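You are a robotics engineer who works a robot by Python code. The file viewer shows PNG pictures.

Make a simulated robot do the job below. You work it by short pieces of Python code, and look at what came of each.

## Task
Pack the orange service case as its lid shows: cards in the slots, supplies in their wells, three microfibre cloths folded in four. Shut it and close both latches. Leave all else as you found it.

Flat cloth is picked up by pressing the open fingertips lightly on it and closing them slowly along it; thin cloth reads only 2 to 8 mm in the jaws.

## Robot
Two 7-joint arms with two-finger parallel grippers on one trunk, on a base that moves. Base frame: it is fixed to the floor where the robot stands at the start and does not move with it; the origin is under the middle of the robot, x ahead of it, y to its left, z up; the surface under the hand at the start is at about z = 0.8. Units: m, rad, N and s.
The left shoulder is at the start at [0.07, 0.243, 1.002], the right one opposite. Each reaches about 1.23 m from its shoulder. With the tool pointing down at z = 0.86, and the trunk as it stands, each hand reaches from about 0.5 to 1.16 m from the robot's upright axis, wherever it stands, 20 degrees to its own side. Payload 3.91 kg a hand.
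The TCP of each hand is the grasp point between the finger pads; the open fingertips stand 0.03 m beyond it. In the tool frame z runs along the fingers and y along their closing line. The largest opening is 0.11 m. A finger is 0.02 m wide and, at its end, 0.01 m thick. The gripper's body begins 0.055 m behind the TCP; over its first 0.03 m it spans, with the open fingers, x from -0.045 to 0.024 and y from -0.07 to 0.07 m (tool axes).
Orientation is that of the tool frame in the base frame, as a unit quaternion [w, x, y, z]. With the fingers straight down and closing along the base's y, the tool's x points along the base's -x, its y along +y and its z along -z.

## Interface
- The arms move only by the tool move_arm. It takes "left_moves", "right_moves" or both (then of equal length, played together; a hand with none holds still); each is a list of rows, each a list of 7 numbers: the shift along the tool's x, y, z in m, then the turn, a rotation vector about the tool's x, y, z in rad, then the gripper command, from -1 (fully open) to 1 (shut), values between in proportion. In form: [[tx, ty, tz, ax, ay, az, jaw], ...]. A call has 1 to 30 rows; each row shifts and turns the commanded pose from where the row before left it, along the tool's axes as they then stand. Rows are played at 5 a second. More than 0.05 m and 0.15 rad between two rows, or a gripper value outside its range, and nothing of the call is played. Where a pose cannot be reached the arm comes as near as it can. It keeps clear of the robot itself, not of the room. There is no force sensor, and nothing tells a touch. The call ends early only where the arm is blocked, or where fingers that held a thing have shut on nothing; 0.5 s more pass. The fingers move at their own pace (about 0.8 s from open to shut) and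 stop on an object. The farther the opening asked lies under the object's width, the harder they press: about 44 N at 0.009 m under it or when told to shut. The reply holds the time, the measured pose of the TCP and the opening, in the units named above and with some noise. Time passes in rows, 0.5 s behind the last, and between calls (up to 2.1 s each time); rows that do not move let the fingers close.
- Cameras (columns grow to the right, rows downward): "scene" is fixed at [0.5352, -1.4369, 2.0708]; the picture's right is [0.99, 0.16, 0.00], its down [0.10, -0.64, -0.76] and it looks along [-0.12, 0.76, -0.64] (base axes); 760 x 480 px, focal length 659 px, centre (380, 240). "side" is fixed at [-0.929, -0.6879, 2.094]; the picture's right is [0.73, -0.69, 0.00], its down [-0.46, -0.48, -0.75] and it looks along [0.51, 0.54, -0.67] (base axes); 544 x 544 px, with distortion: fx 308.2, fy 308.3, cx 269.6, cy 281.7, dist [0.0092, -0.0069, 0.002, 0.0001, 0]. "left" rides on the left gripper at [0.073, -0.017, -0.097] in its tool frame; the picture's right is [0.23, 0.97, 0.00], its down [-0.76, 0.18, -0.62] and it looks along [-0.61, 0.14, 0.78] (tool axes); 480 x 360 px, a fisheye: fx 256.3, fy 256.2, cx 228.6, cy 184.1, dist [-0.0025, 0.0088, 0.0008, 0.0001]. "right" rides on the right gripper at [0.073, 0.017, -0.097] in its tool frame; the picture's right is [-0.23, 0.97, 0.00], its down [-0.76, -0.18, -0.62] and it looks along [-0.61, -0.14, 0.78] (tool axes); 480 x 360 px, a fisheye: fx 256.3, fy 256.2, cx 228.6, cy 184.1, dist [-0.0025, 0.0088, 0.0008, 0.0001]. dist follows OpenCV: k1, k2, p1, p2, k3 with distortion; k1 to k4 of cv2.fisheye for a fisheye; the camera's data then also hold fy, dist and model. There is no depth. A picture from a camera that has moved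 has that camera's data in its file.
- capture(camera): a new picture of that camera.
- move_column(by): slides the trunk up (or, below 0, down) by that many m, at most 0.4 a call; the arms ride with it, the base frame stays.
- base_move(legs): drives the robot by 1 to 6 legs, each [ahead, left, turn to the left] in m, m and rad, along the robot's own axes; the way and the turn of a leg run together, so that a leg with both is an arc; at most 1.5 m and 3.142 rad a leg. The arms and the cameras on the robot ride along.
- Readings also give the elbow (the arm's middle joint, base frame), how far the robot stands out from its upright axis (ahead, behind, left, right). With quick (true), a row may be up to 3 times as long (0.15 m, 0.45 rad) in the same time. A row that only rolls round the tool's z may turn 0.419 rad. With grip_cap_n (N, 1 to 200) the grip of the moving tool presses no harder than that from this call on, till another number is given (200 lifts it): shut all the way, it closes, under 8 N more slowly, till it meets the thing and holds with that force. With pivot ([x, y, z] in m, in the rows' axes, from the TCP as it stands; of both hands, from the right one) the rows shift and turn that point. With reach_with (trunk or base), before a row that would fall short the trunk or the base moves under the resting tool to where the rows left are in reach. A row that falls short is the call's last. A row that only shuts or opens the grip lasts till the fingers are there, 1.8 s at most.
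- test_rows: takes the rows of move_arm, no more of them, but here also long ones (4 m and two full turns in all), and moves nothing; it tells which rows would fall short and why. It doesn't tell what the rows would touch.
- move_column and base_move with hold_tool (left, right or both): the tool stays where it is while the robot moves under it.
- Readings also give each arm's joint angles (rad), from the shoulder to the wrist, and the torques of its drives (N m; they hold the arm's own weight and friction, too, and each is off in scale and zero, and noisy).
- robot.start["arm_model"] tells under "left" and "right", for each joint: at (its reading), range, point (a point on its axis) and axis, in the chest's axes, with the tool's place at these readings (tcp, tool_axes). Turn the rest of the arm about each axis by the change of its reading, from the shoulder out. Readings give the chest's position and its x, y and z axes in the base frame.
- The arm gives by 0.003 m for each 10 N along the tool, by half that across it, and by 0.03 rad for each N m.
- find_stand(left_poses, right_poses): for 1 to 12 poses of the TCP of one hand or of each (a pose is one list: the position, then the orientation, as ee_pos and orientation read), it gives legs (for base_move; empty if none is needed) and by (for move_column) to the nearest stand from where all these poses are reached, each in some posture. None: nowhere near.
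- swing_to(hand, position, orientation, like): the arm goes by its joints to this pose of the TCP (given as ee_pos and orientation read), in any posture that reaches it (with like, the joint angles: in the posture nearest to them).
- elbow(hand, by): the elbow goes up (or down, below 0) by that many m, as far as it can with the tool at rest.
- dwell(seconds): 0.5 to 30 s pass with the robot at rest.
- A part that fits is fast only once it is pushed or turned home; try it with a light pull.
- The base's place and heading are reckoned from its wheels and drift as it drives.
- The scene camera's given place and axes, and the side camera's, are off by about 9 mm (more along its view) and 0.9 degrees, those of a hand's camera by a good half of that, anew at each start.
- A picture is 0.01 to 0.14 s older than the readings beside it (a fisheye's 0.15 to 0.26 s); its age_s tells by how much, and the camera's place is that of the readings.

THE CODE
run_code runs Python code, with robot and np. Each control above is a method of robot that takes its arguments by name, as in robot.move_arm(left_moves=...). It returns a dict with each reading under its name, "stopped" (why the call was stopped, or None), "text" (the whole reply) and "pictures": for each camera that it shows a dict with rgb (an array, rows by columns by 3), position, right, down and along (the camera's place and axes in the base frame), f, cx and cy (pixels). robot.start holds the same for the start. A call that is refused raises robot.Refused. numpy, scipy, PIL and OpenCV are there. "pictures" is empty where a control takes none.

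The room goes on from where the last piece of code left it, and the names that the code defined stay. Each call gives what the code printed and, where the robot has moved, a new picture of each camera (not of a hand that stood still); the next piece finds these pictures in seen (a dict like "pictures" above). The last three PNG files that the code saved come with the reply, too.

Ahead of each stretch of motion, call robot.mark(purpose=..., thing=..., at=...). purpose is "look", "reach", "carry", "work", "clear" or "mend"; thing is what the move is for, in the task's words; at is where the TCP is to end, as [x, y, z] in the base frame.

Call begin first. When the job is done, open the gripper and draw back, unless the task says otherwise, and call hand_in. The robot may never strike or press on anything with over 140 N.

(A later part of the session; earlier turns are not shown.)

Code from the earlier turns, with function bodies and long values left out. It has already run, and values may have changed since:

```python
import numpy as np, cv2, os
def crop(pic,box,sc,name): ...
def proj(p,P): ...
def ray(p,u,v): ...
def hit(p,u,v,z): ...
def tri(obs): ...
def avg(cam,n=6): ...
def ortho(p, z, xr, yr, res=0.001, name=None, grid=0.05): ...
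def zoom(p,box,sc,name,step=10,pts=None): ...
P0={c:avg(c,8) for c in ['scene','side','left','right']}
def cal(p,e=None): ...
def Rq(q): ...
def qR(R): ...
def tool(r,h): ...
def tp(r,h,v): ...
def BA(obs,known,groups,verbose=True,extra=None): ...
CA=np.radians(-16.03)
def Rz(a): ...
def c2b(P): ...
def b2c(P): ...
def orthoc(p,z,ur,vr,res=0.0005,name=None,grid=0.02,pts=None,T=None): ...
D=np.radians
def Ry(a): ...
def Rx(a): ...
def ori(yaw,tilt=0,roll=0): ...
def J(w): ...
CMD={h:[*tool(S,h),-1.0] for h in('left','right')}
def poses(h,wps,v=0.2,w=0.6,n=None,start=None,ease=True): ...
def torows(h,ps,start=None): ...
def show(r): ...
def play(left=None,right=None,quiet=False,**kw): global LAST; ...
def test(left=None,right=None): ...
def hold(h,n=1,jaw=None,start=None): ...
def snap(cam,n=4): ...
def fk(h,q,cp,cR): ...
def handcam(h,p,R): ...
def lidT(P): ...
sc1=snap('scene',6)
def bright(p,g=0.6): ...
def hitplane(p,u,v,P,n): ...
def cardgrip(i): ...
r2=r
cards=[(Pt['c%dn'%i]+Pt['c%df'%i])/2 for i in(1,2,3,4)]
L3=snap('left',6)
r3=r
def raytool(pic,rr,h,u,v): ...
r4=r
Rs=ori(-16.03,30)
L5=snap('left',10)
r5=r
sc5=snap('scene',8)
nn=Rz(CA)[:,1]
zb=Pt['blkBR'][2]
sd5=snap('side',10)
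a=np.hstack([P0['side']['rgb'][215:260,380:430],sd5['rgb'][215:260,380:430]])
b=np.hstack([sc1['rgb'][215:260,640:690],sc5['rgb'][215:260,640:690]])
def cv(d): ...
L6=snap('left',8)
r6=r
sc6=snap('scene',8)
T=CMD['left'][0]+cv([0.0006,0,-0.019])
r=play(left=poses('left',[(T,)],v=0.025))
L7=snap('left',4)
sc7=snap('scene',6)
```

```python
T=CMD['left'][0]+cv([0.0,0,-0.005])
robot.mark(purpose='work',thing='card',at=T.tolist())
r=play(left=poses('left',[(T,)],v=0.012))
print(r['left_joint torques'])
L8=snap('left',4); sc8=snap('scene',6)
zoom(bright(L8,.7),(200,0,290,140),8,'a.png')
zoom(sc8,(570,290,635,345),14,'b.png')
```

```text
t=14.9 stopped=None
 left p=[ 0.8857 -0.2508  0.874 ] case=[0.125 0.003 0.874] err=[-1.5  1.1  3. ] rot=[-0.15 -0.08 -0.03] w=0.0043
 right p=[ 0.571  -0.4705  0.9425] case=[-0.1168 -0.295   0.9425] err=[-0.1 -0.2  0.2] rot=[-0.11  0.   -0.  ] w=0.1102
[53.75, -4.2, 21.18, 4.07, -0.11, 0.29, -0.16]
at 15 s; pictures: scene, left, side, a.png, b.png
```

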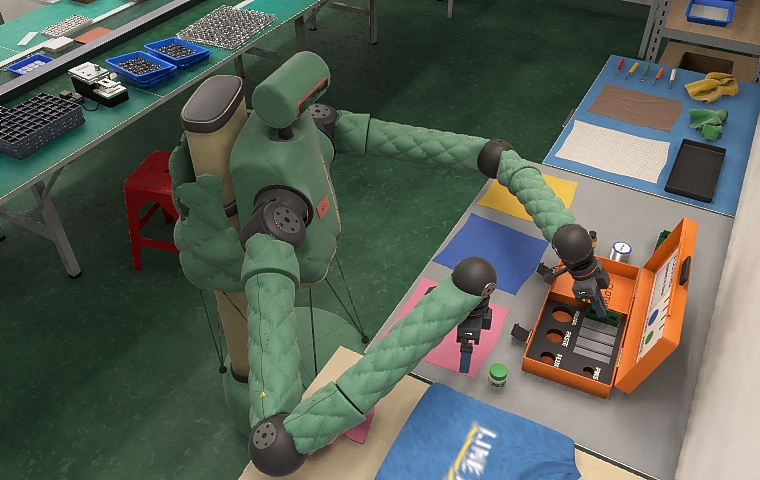

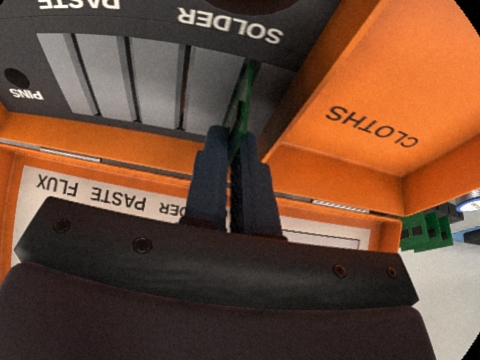

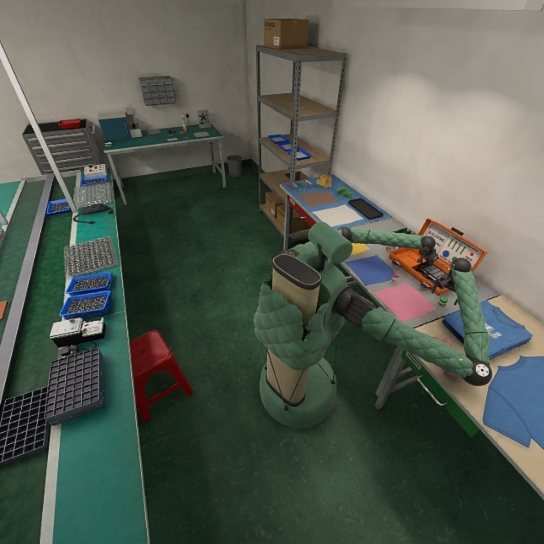

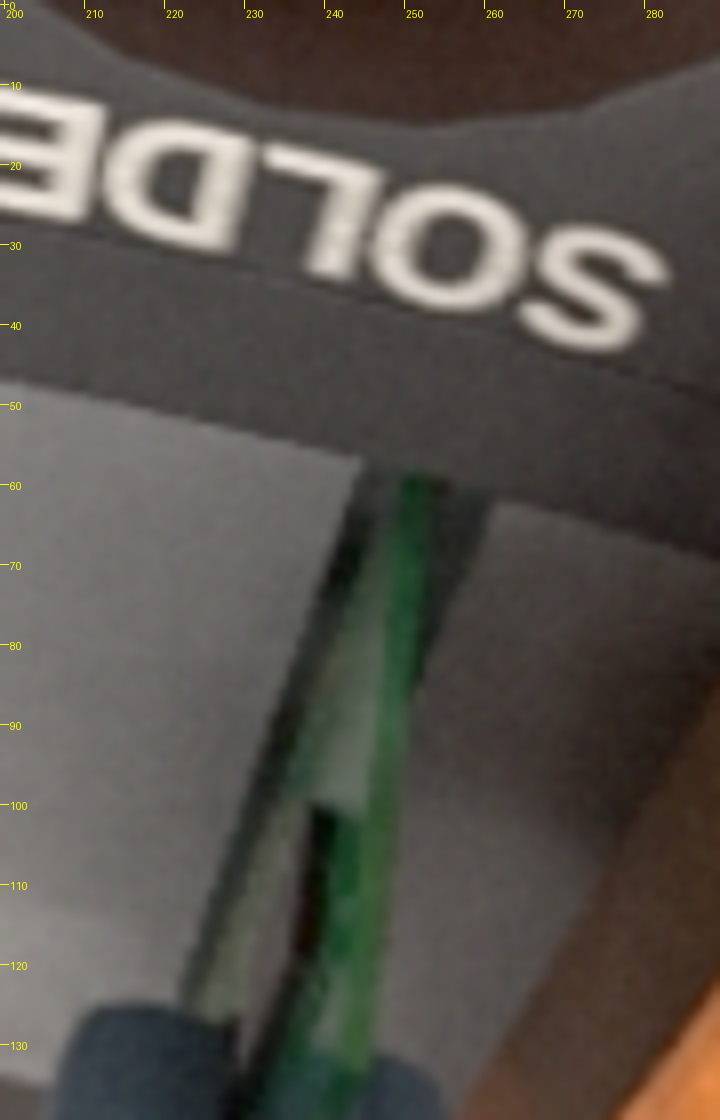

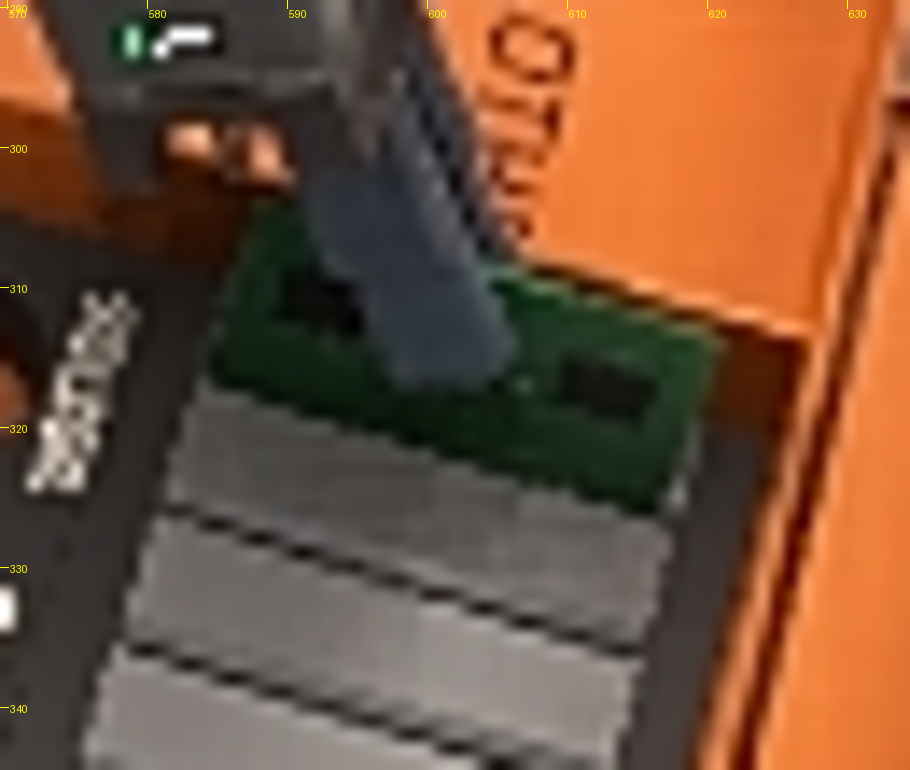

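```python
SLOT1=CMD['left'][0].copy()
zt=0.8655
cards2=[]
for a,b in [((49.7,42.3),(82.7,121.3)),((113.3,47.5),(129,129)),((190.5,57),(180.8,139))]:
    A=hit(cal(L3),*a,zt);B=hit(cal(L3),*b,zt); cards2.append((A+B)/2); print((A+B)/2,np.linalg.norm(A-B),np.degrees(np.arctan2((B-A)[1],(B-A)[0])))
print(cards)
def grip_from(c,yaw): 
    R=ori(yaw,30); return c+np.array([0,0,-0.020])-0.03*R[:,2],R
G,Rg=grip_from(cards2[2],-19.4)
robot.mark(purpose='clear',thing='card',at=(SLOT1+[0,0,0.05]).tolist())
p0=CMD['left'][0]
r=play(left=hold('left',1,J(0.02)),quiet=True)
robot.mark(purpose='reach',thing='card in the rack',at=G.tolist())
r=play(left=poses('left',[(p0+[0,0,0.04],),(c2b([0.11,0.08,0.945]),),(c2b([0.12,0.25,0.95]),),(G-0.05*Rg[:,2]+[0,0,0.003],Rg,J(0.022))],v=0.22))
L9=snap('left',8); r9=r; sc9=snap('scene',6)
zoom(bright(L9,.6),(60,0,310,170),5,'a.png',pts=[c+s*0.04*Rz(D(-19.4))[:,0] for s in(-1,1) for c in cards2])
zoom(sc9,(570,290,635,345),14,'b.png')
```

```text
[ 1.1032 -0.0173  0.8655] 0.08158900371602719 -20.24682469435583
[1.118  0.0206 0.8655] 0.08078248456379016 -20.20497321757902
[1.1322 0.0594 0.8655] 0.08269731926493429 -20.150318826803105
[array([ 1.1014, -0.0254,  0.8646]), array([1.1141, 0.0132, 0.8649]), array([1.1275, 0.0513, 0.8648]), array([1.1406, 0.0891, 0.8648])]
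t=18.9 stopped=None
 left p=[1.0931 0.074  0.9201] case=[0.2347 0.3725 0.9201] err=[-1.4  1.3  2.3] rot=[-0.02  0.27  0.02] w=0.0223
 right p=[ 0.571  -0.4702  0.9426] case=[-0.1169 -0.2947  0.9426] err=[-0.1  0.1  0.3] rot=[-0.11  0.   -0.  ] w=0.1102
at 19 s; pictures: scene, left, side, a.png, b.png
```

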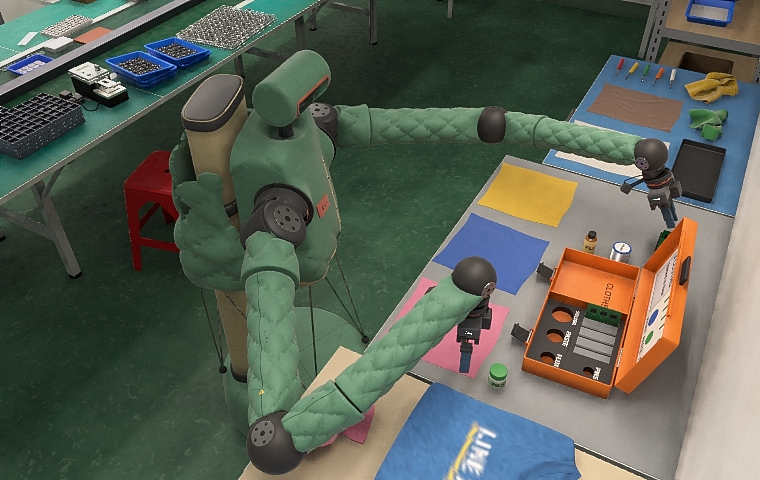

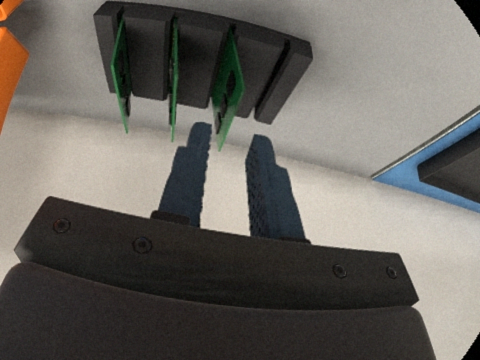

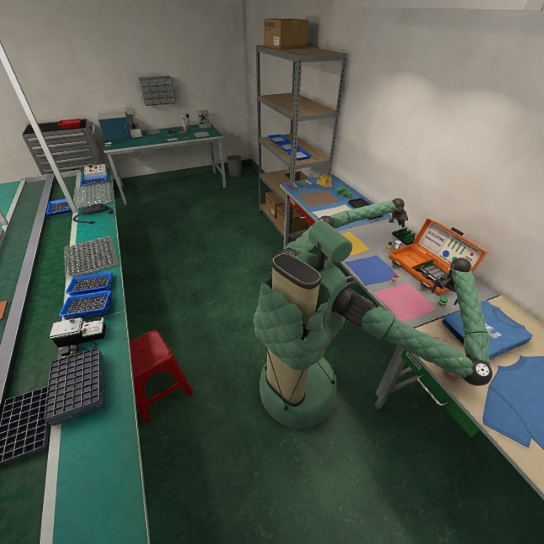

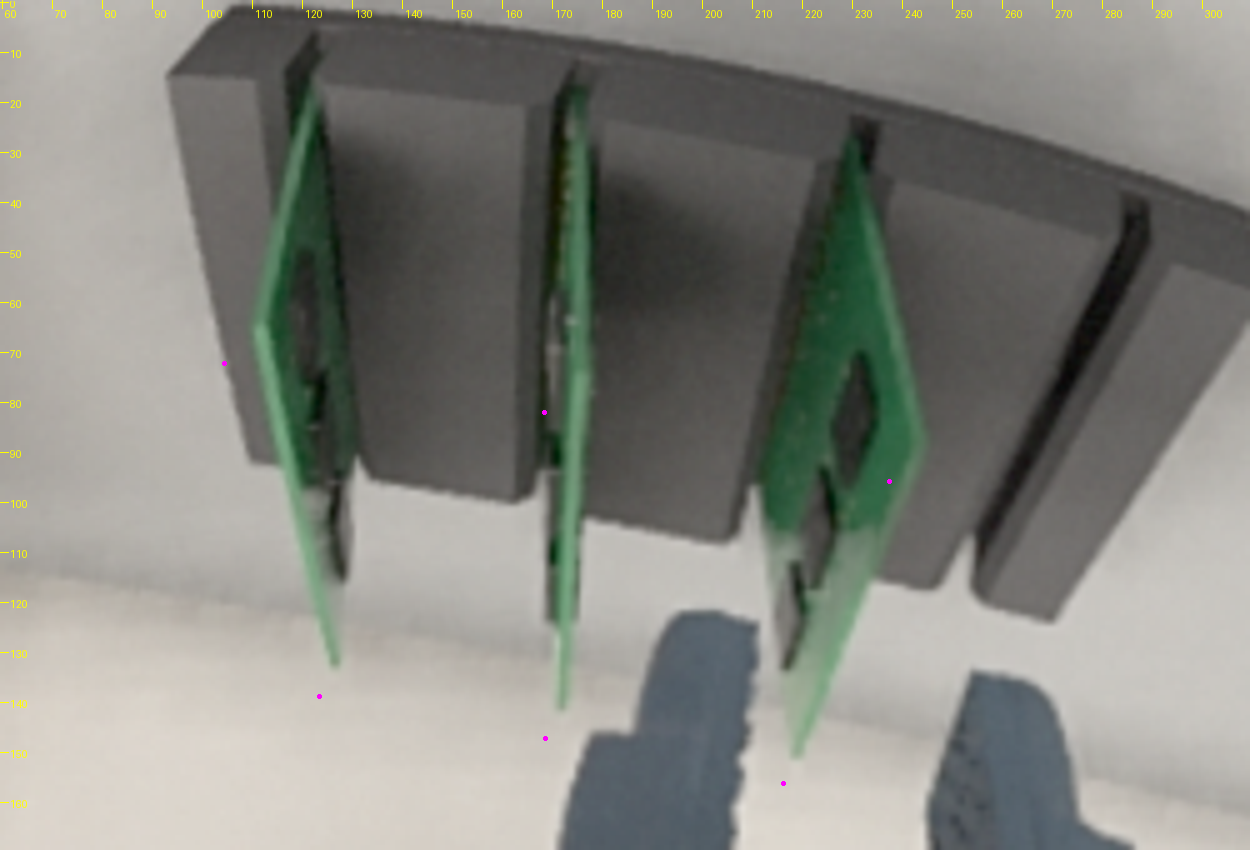

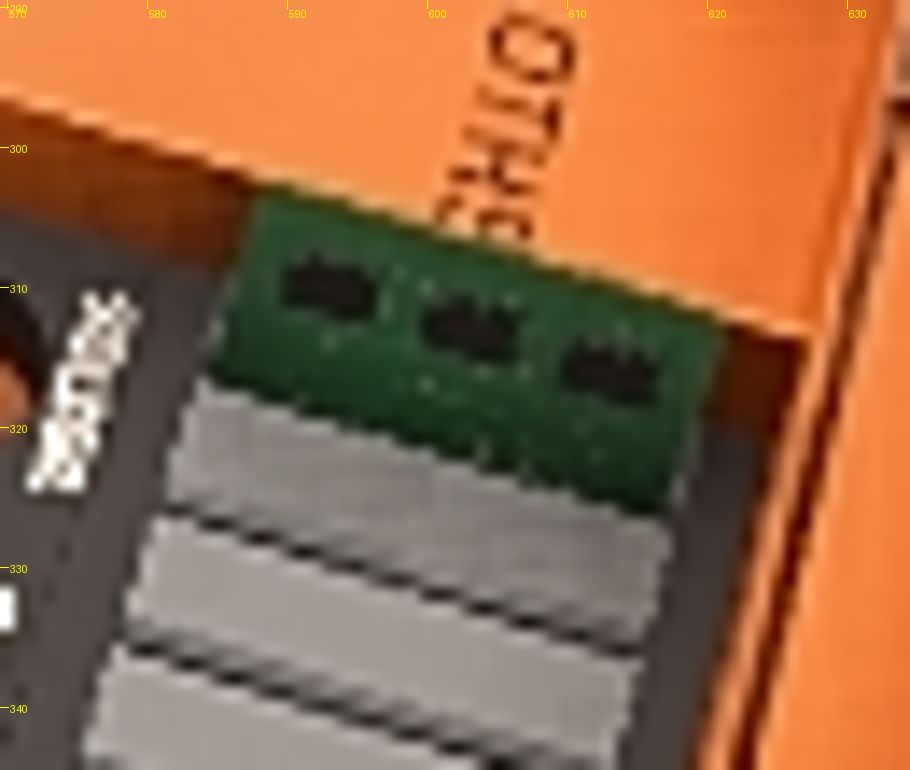

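```python
def cardpos(p,box):
    a=p['rgb'][box[1]:box[3],box[0]:box[2]].astype(float); m=np.clip(a[...,1]-(a[...,0]+a[...,2])/2-8,0,None); yy,xx=np.mgrid[box[1]:box[3],box[0]:box[2]]
    return np.array([(m*xx).sum()/m.sum(),(m*yy).sum()/m.sum()])
print(cardpos(L9,(100,10,260,160)),L9['age_s'],L9['position'])
print(cardpos(seen['left'],(100,10,260,160)),seen['left']['age_s'],seen['left']['position'])
for i in range(5):
    rr=robot.capture(camera='left'); p=rr['pictures']['left']; print(cardpos(p,(100,10,260,160)),p['age_s'],p['position'],p['along'],[k for k in rr])
print(rr['text'])
```

```text
[188.0941  87.4032] 0.241 [0.9825 0.0948 0.9685]
[188.1648  87.3983] 0.241 [0.9825 0.0948 0.9685]
[188.0422  87.4745] 0.241 [0.9825 0.0948 0.9685] [ 0.91   -0.1706 -0.3778] ['stopped', 'text', 'taken', 'pictures']
[188.0661  87.2859] 0.241 [0.9825 0.0948 0.9685] [ 0.91   -0.1706 -0.3778] ['stopped', 'text', 'taken', 'pictures']
[188.0892  87.4863] 0.241 [0.9825 0.0948 0.9685] [ 0.91   -0.1706 -0.3778] ['stopped', 'text', 'taken', 'pictures']
[187.7905  87.3394] 0.241 [0.9825 0.0948 0.9685] [ 0.91   -0.1706 -0.3778] ['stopped', 'text', 'taken', 'pictures']
[188.2553  87.1969] 0.241 [0.9825 0.0948 0.9685] [ 0.91   -0.1706 -0.3778] ['stopped', 'text', 'taken', 'pictures']
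taken
at 19 s; pictures: none, as the robot has not moved
```

```python
r=robot.dwell(seconds=0.5); LAST=r; show(r)
L9=snap('left',8); r9=r
zoom(bright(L9,.6),(90,0,320,170),5,'a.png',pts=[c+s*0.04*Rz(D(-19.4))[:,0] for s in(-1,1) for c in cards2])
```

```text
t=19.4 stopped=None
 left p=[1.0931 0.0735 0.9199] case=[0.2348 0.372  0.9199] err=[-1.4  0.8  2.1] rot=[-0.15  0.18  0.05] w=0.0223
 right p=[ 0.5711 -0.4704  0.9425] case=[-0.1167 -0.2949  0.9425] err=[ 0.  -0.1  0.2] rot=[-0.11  0.   -0.  ] w=0.1102
at 19 s; pictures: scene, side, a.png
```

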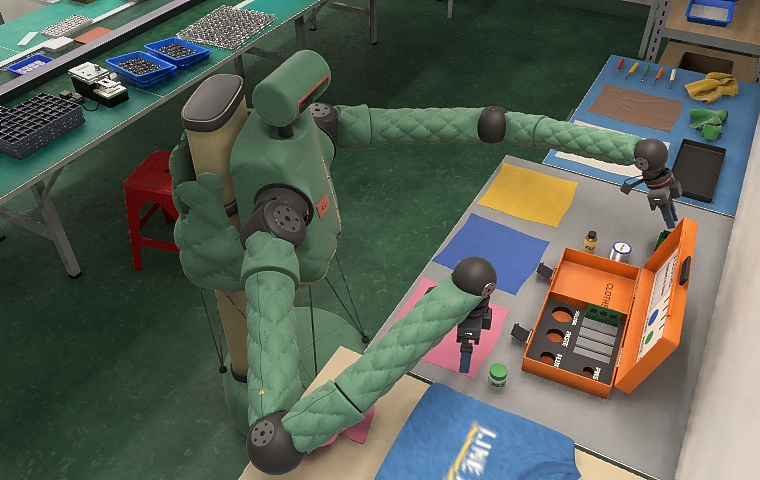

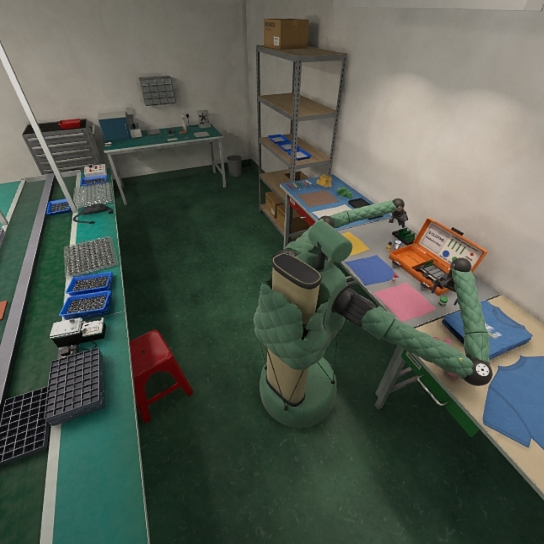

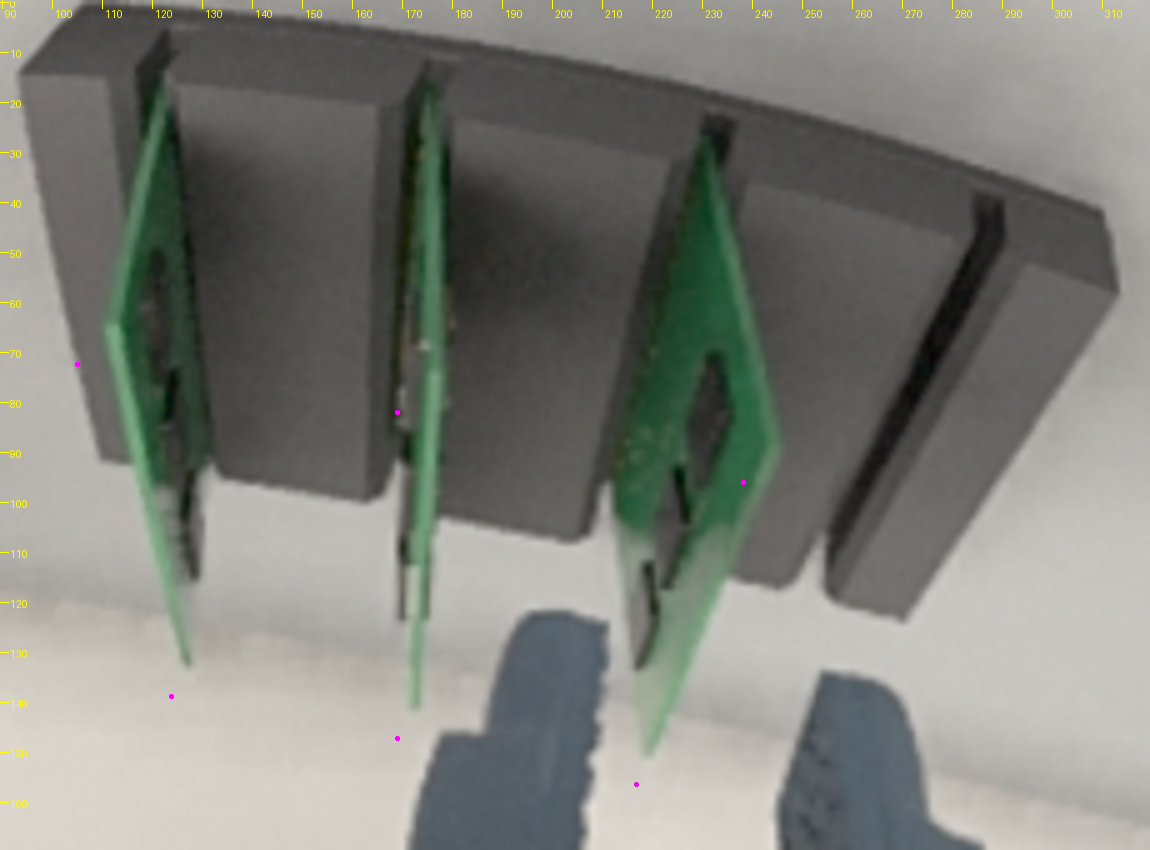

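```python
cards2=[]
for a,b in [((112.3,64.3),(127,132.7)),((176.4,73.5),(172.5,141.5)),((243.8,88),(219.3,151))]:
    A=hit(cal(L9),*a,zt);B=hit(cal(L9),*b,zt); cards2.append((A+B)/2); print((A+B)/2,np.linalg.norm(A-B),np.degrees(np.arctan2((B-A)[1],(B-A)[0])))
    yaw=np.degrees(np.arctan2((B-A)[1],(B-A)[0]))
BIAS=np.array([-0.0013,0.001,0.0015])
G,Rg=grip_from(cards2[2],yaw); G=G-BIAS
r=play(left=poses('left',[(G,Rg,J(0.02))],v=0.08)+[(G,Rg,J(0.02))])
L10=snap('left',8); r10=r
zoom(bright(L10,.6),(180,20,290,210),6,'a.png',pts=[cards2[2]+s*0.04*Rz(D(yaw))[:,0] for s in(-1,1)])
```

```text
[ 1.1003 -0.0122  0.8655] 0.07861876488920909 -20.3153277591638
[1.1145 0.0248 0.8655] 0.07964058411124103 -20.114515861463616
[1.1286 0.0621 0.8655] 0.0799832798932981 -19.85454320470822
t=20.7 stopped=None
 left p=[1.1146 0.0676 0.8721] case=[0.2571 0.3723 0.8721] err=[-1.2  1.4  2.1] rot=[-0.05  0.24 -0.06] w=0.0194
 right p=[ 0.5709 -0.4705  0.9425] case=[-0.1169 -0.295   0.9425] err=[-0.2 -0.2  0.2] rot=[-0.11  0.   -0.  ] w=0.1102
at 21 s; pictures: scene, left, side, a.png
```

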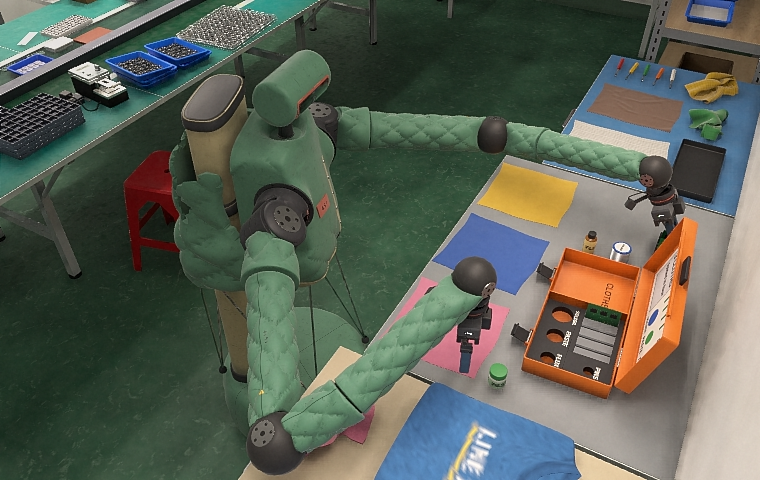

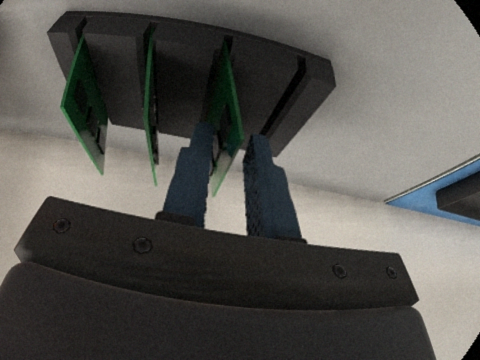

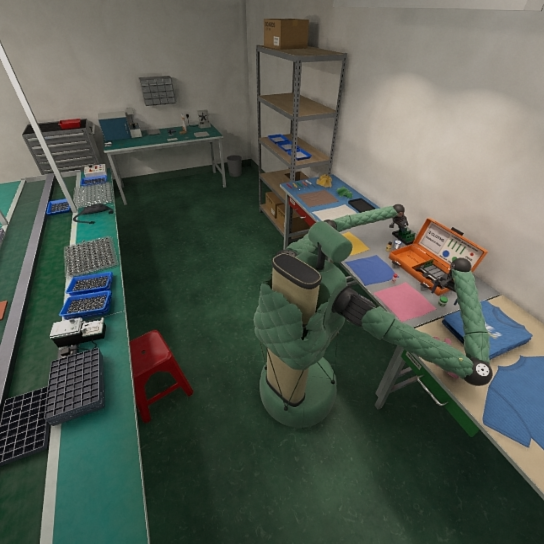

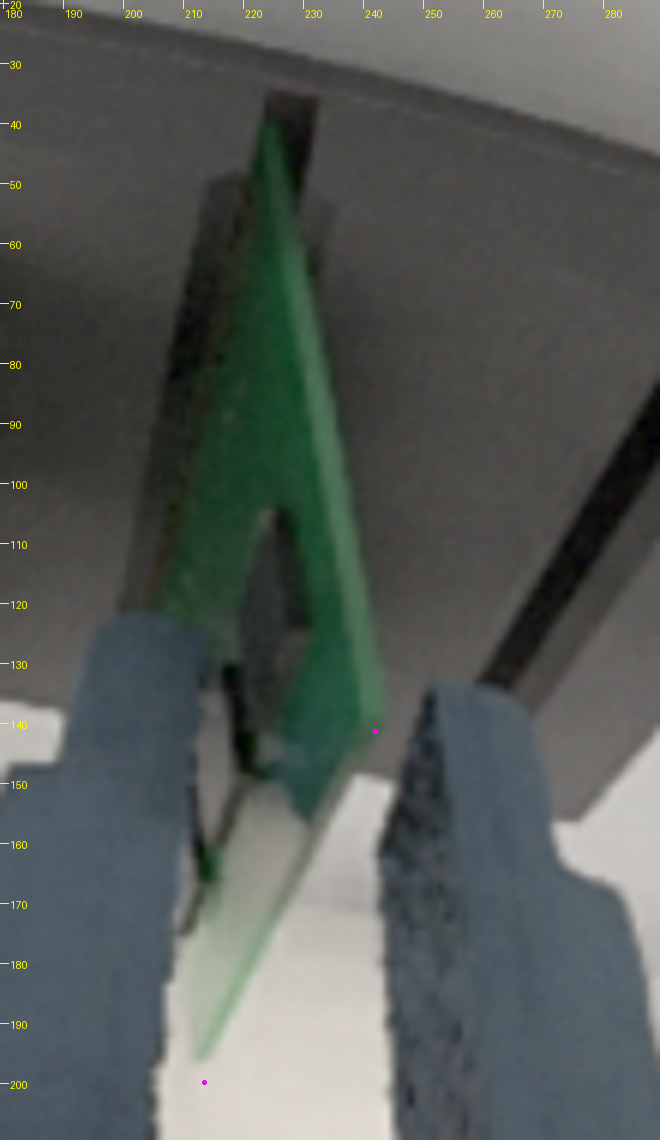

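```python
ax=Rz(D(yaw))[:,0]; lf=Rz(D(yaw))[:,1]
NT,e=tri([(cal(L9),243.8,88),(cal(L10),241.5,138.5)]); FT,e2=tri([(cal(L9),219.3,151),(cal(L10),213,196.5)]); print(NT,e,FT,e2)
for pic,top,bot in [(L10,(241.5,138.5),(224.3,41)),(L9,(243.8,88),(231,28)),(L9,(176.4,73.5),(175.7,18)),(L9,(112.3,64.3),(122.7,16)),(L10,(146,117),(152,27)),(L10,(63,105),(83,39))]:
    A=hit(cal(pic),*top,zt); B=hitplane(pic,*bot,A,ax); d=A-B; print(A,B,'lean',np.degrees(np.arctan2(d@lf,d[2])))
```

```text
[1.0866 0.0761 0.8697] [array([-0.7, -0.1]), array([1. , 0.1])] [1.164  0.0487 0.8667] [array([-0.4, -0.1]), array([0.5, 0.1])]
[1.0931 0.0746 0.8655] [1.0879 0.0603 0.8038] lean 13.925846615051093
[1.091  0.0757 0.8655] [1.0862 0.0624 0.8068] lean 13.538671169691773
[1.0771 0.0385 0.8655] [1.072  0.0245 0.8082] lean 14.609478190737278
[1.0635 0.0014 0.8655] [ 1.0587 -0.0118  0.8137] lean 15.132046207426091
[1.0774 0.0378 0.8655] [1.0719 0.0228 0.8052] lean 14.8239996340305
[1.064  0.0009 0.8655] [ 1.06   -0.0099  0.821 ] lean 14.521610479290914
at 21 s; pictures: none, as the robot has not moved
```

```python
def grip_from(c,yaw,lean=14):
    R=ori(yaw,30,-lean); up=Rz(D(yaw))@Rx(D(-lean))@np.array([0,0,1.]); return c-0.020*up-0.03*R[:,2],R,up
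c3=(hit(cal(L10),241.5,138.5,zt)+hit(cal(L10),213,196.5,zt))/2; print(c3,cards2[2])
c3=(c3+cards2[2])/2
G,Rg,up=grip_from(c3,yaw); G=G-BIAS
robot.mark(purpose='reach',thing='card in the rack',at=G.tolist())
r=play(left=poses('left',[(G,Rg)],v=0.05,w=0.4)+[(G,Rg,J(0.02))])
L11=snap('left',6); r11=r
zoom(bright(L11,.6),(180,20,290,210),5,'a.png')
```

```text
[1.1302 0.0611 0.8655] [1.1286 0.0621 0.8655]
t=22.1 stopped=None
 left p=[1.1163 0.0678 0.8721] case=[0.2587 0.3729 0.8721] err=[-0.8  0.7  2.3] rot=[ 0.04 -0.06 -0.15] w=0.0194
 right p=[ 0.571  -0.4705  0.9425] case=[-0.1168 -0.295   0.9425] err=[-0.1 -0.2  0.2] rot=[-0.11  0.   -0.  ] w=0.1102
at 22 s; pictures: scene, left, side, a.png
```

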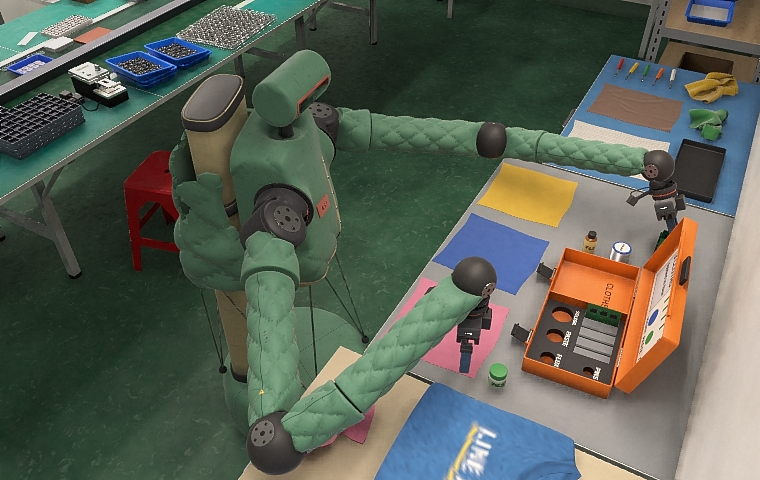

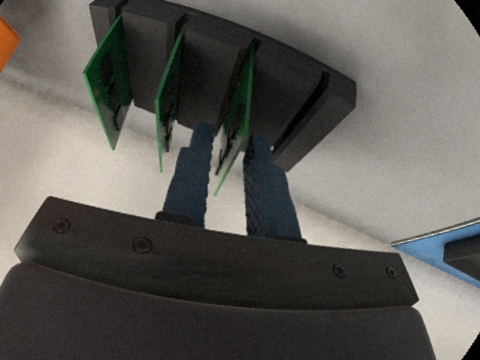

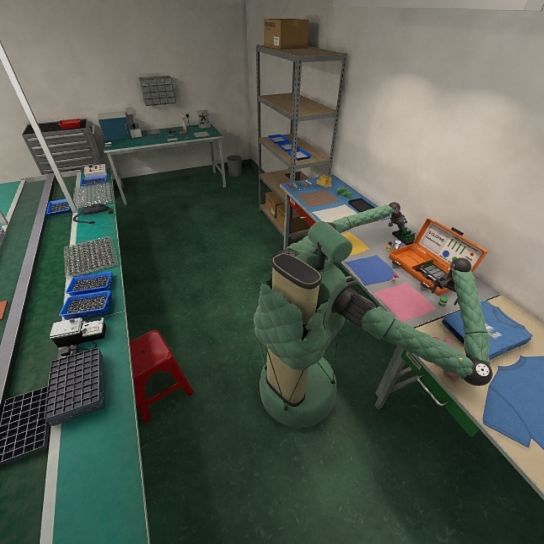

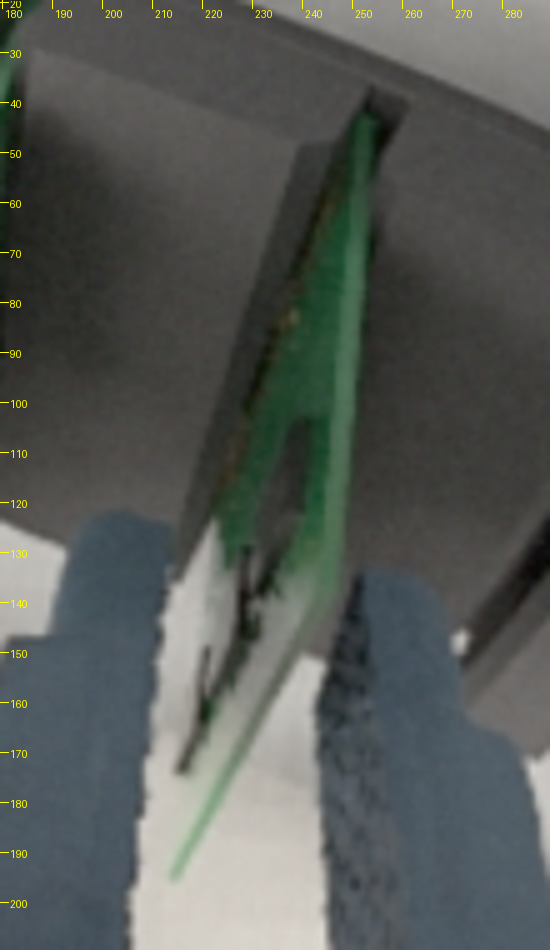

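```python
def take_and_carry(k,up,hover=0.032):
    G=CMD['left'][0]
    r=play(left=hold('left',2,1.0),grip_cap_n=12)
    Sx=SLOT1+cv([0,-0.0333*k,0])
    robot.mark(purpose='carry',thing='card',at=Sx.tolist())
    ps=poses('left',[(G+0.03*up,)],v=0.08,ease=False)
    ps+=poses('left',[(G+0.065*up+cv([-0.03,0,0]),),(c2b([0.125,0.28,0.965]),ori(-17,30,-4)),(c2b([0.115,0.10,0.965]),Rs),(Sx+cv([0,0.008,0.085]),),(Sx+[0,0,0.06],),(Sx+[0,0,hover],)],v=0.2,start=ps[-1])
    r=play(left=ps+[ps[-1]],grip_cap_n=25)
    return r
r=take_and_carry(1,up)
L12=snap('left',8); r12=r; sc12=snap('scene',8)
zoom(bright(L12,.7),(200,0,310,150),7,'a.png')
zoom(sc12,(570,290,635,355),14,'b.png')
```

```text
t=23.9 stopped=None
 left p=[1.1163 0.0681 0.8723] case=[0.2586 0.3732 0.8723] err=[-0.8  1.   2.5] rot=[-0.01  0.2  -0.05] w=0.0047
 right p=[ 0.571  -0.4704  0.9425] case=[-0.1168 -0.2949  0.9425] err=[-0.1 -0.1  0.2] rot=[-0.11  0.   -0.  ] w=0.1102
t=28.2 stopped=None
 left p=[ 0.8768 -0.2835  0.9054] case=[ 0.1255 -0.0308  0.9054] err=[-1.2  0.4  2.4] rot=[-0.01  0.15 -0.09] w=0.0043
 right p=[ 0.5706 -0.4707  0.9427] case=[-0.1171 -0.2953  0.9427] err=[-0.5 -0.4  0.4] rot=[-0.11  0.   -0.  ] w=0.1102
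at 28 s; pictures: scene, left, side, a.png, b.png
```

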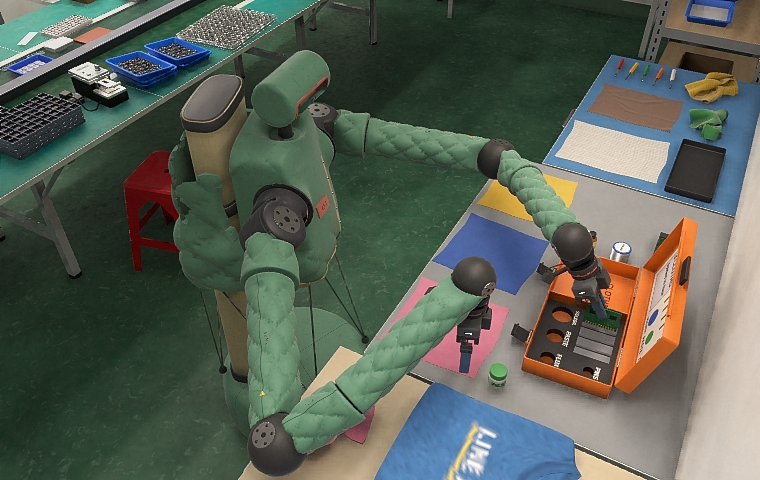

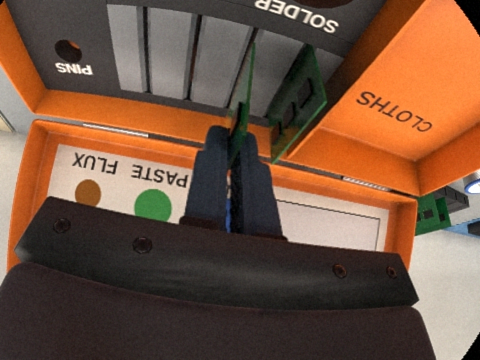

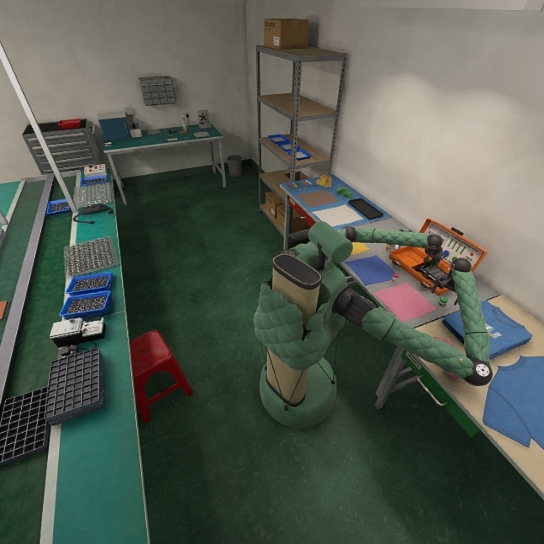

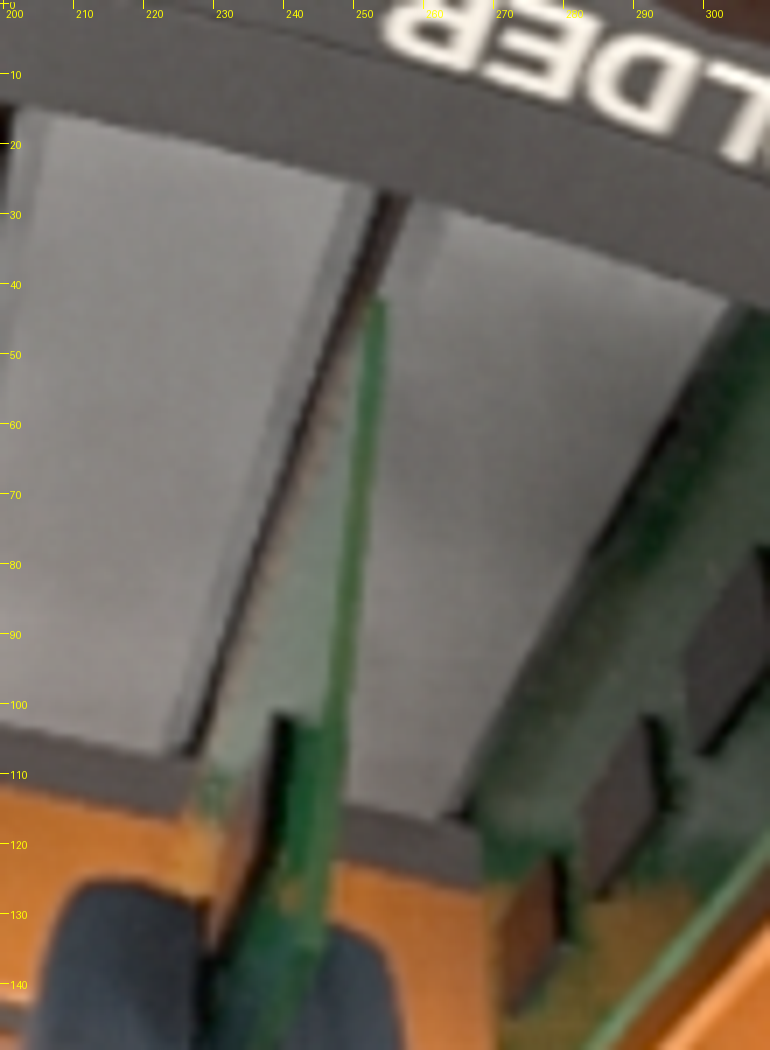

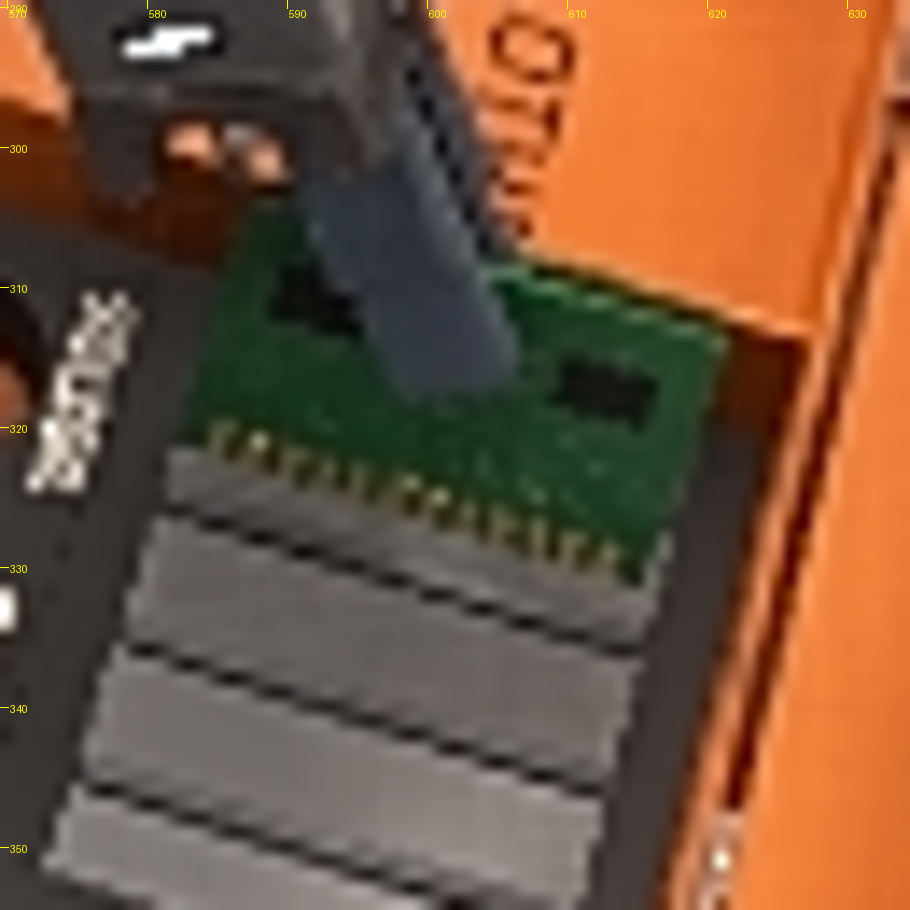

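```python
def slotcheck(L,scp,nbL,nbS,fbS,snL,sfL):
    NB,e=tri([(cal(L),*nbL),(cal(scp),*nbS)]); FB=hitplane(scp,*fbS,NB,nn)
    sn=b2c(hit(cal(L),*snL,zb)); sf=b2c(hit(cal(L),*sfL,zb))
    print('card near',b2c(NB),e,'far',b2c(FB),'\nslot near',sn,'far',sf)
slotcheck(L12,sc12,(253.3,42),(582,321.2),(615.3,331.5),(256,27.4),(226.5,107.8))
slotcheck(L5,sc5,(252,41),(587,305.7),(620.3,315.6),(264.5,7.3),(236,82))
for rr,L,uv in [(r12,L12,(253.3,42)),(r6,L6,(252.3,41))]:
    o,d=raytool(L,rr,'left',*uv); print(o+d*0.15)
print(b2c(r6['left_ee_pos']),b2c(r12['left_ee_pos']))
```

```text
card near [ 0.0985 -0.0318  0.837 ] [array([-0.2, -0.7]), array([ 0.1, -0.1])] far [ 0.1782 -0.0318  0.8364] 
slot near [ 0.0994 -0.0306  0.8203] far [ 0.1824 -0.0317  0.8203]
card near [ 0.099  -0.0038  0.865 ] [array([0.1, 0.2]), array([-0.,  0.])] far [ 0.1788 -0.0038  0.8654] 
slot near [0.0989 0.0023 0.8203] far [0.1798 0.001  0.8203]
[ 0.0568 -0.0002  0.0496]
[ 0.0573 -0.001   0.0497]
[0.1248 0.003  0.8961] [ 0.1255 -0.0308  0.9054]
at 28 s; pictures: none, as the robot has not moved
```

```python
def insert(du,dv,dz):
    p=CMD['left'][0]; A=p+cv([du,dv,-0.010]); T=p+cv([du,dv,dz])
    robot.mark(purpose='carry',thing='card',at=T.tolist())
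    ps=poses('left',[(A,)],n=2,ease=False); ps+=poses('left',[(T,)],v=0.028,start=ps[-1],ease=False)
    r=play(left=ps); print(r['left_joint torques']); return r
r=insert(0.0018,0.0005,-0.0345)
L13=snap('left',4); sc13=snap('scene',6)
zoom(bright(L13,.7),(200,0,310,150),7,'a.png')
zoom(sc13,(570,290,635,355),14,'b.png')
```

```text
t=29.9 stopped=None
 left p=[ 0.879  -0.2832  0.8721] case=[ 0.1275 -0.0299  0.8721] err=[-0.9  0.7  3.6] rot=[-0.01  0.15 -0.09] w=0.0043
 right p=[ 0.5709 -0.4706  0.9425] case=[-0.1168 -0.2951  0.9425] err=[-0.2 -0.3  0.2] rot=[-0.11  0.   -0.  ] w=0.1102
[51.31, -3.5, 20.74, 4.14, 0.12, -0.04, -0.01]
at 30 s; pictures: scene, left, side, a.png, b.png
```

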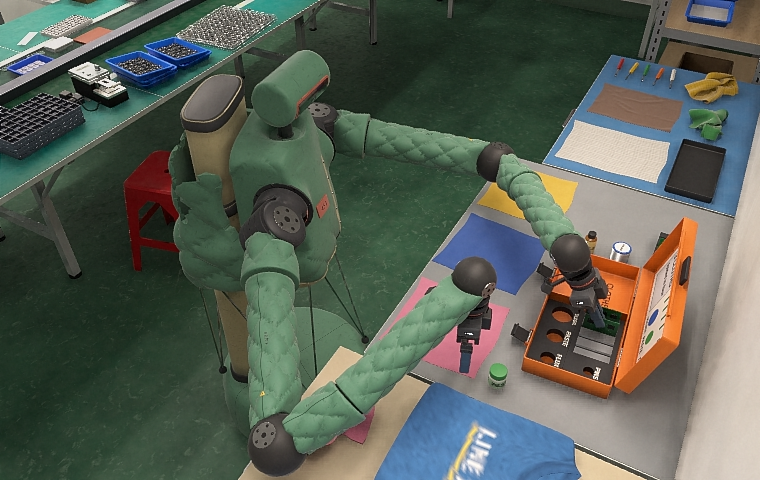

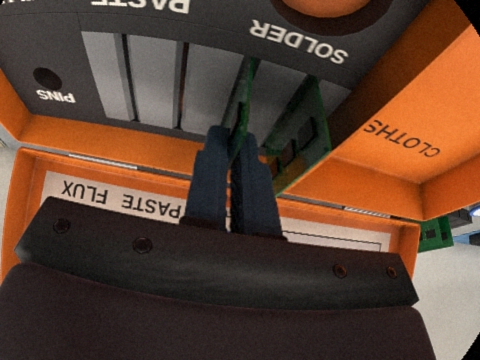

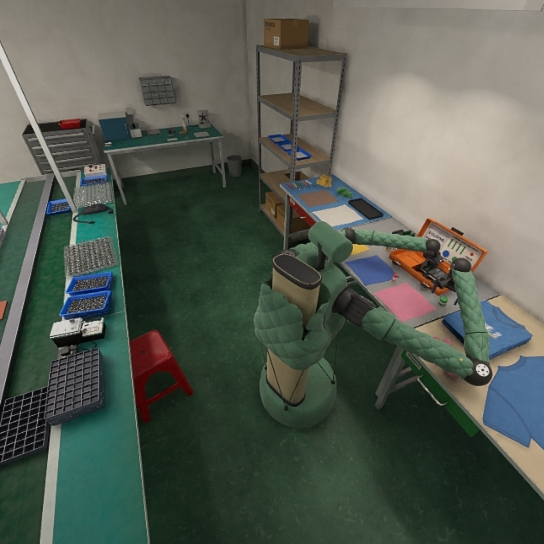

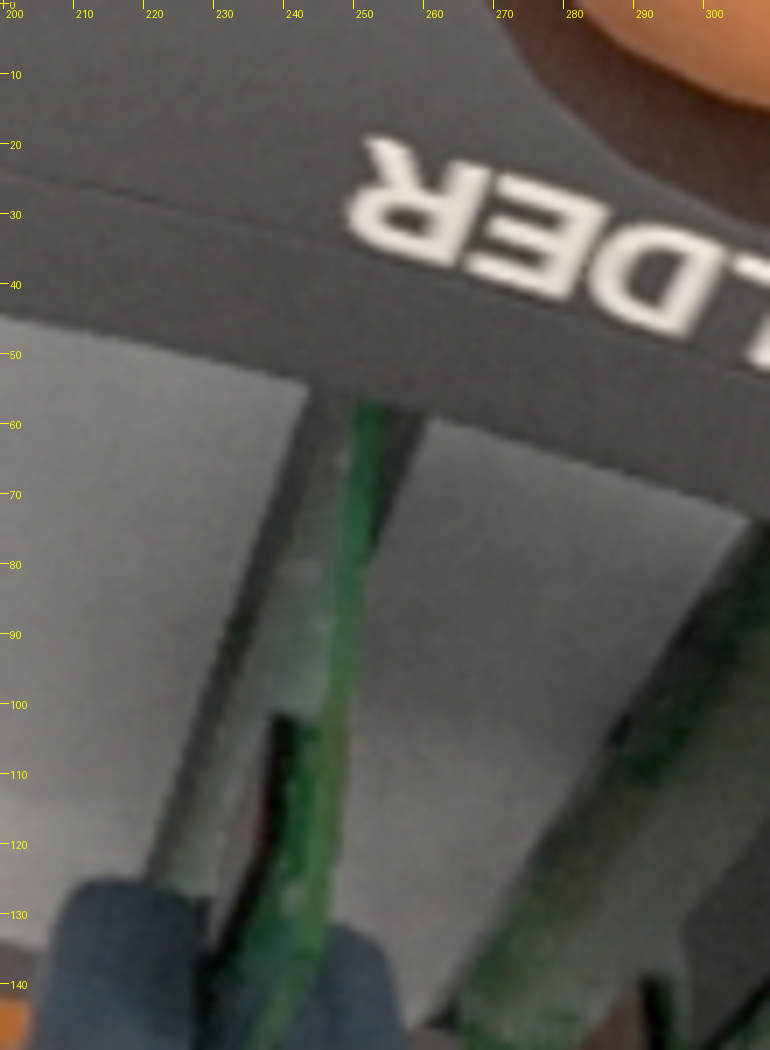

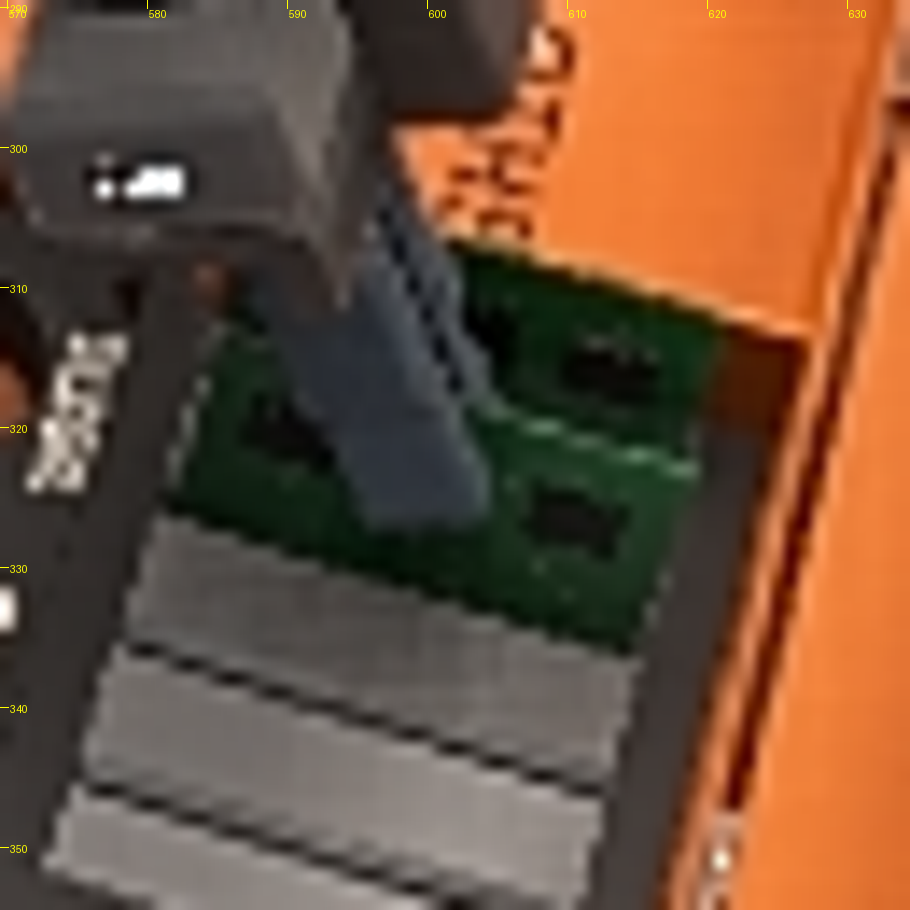

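```python
SLOT2=CMD['left'][0].copy()
def release_and_fetch(c):
    G,Rg,up=grip_from(c,-20.0); G=G-BIAS-[0,0,0.0005]
    p0=CMD['left'][0]
    robot.mark(purpose='clear',thing='card',at=(p0+[0,0,0.05]).tolist())
    r=play(left=hold('left',1,J(0.018)),quiet=True)
    robot.mark(purpose='reach',thing='card in the rack',at=G.tolist())
    ps=poses('left',[(p0+[0,0,0.04],),(c2b([0.11,0.08,0.945]),),(c2b([0.12,0.25,0.945]),ori(-18,30,-8)),(G+0.04*up+cv([-0.03,0,0]),Rg,J(0.02))],v=0.22)
    ps+=poses('left',[(G,)],v=0.08,start=ps[-1])
    r=play(left=ps); return r,up
off=c3-cards2[2]
r,up=release_and_fetch(cards2[1]+off)
L14=snap('left',6); r14=r
zoom(bright(L14,.6),(180,20,290,210),5,'a.png')
```

```text
t=34.7 stopped=None
 left p=[1.1016 0.0309 0.8714] case=[0.2547 0.3334 0.8714] err=[-1.4  1.1  2.1] rot=[ 0.07 -0.06  0.07] w=0.0184
 right p=[ 0.571  -0.4701  0.9423] case=[-0.1169 -0.2946  0.9423] err=[-0.1  0.2  0. ] rot=[-0.11  0.   -0.  ] w=0.1102
at 35 s; pictures: scene, left, side, a.png
```

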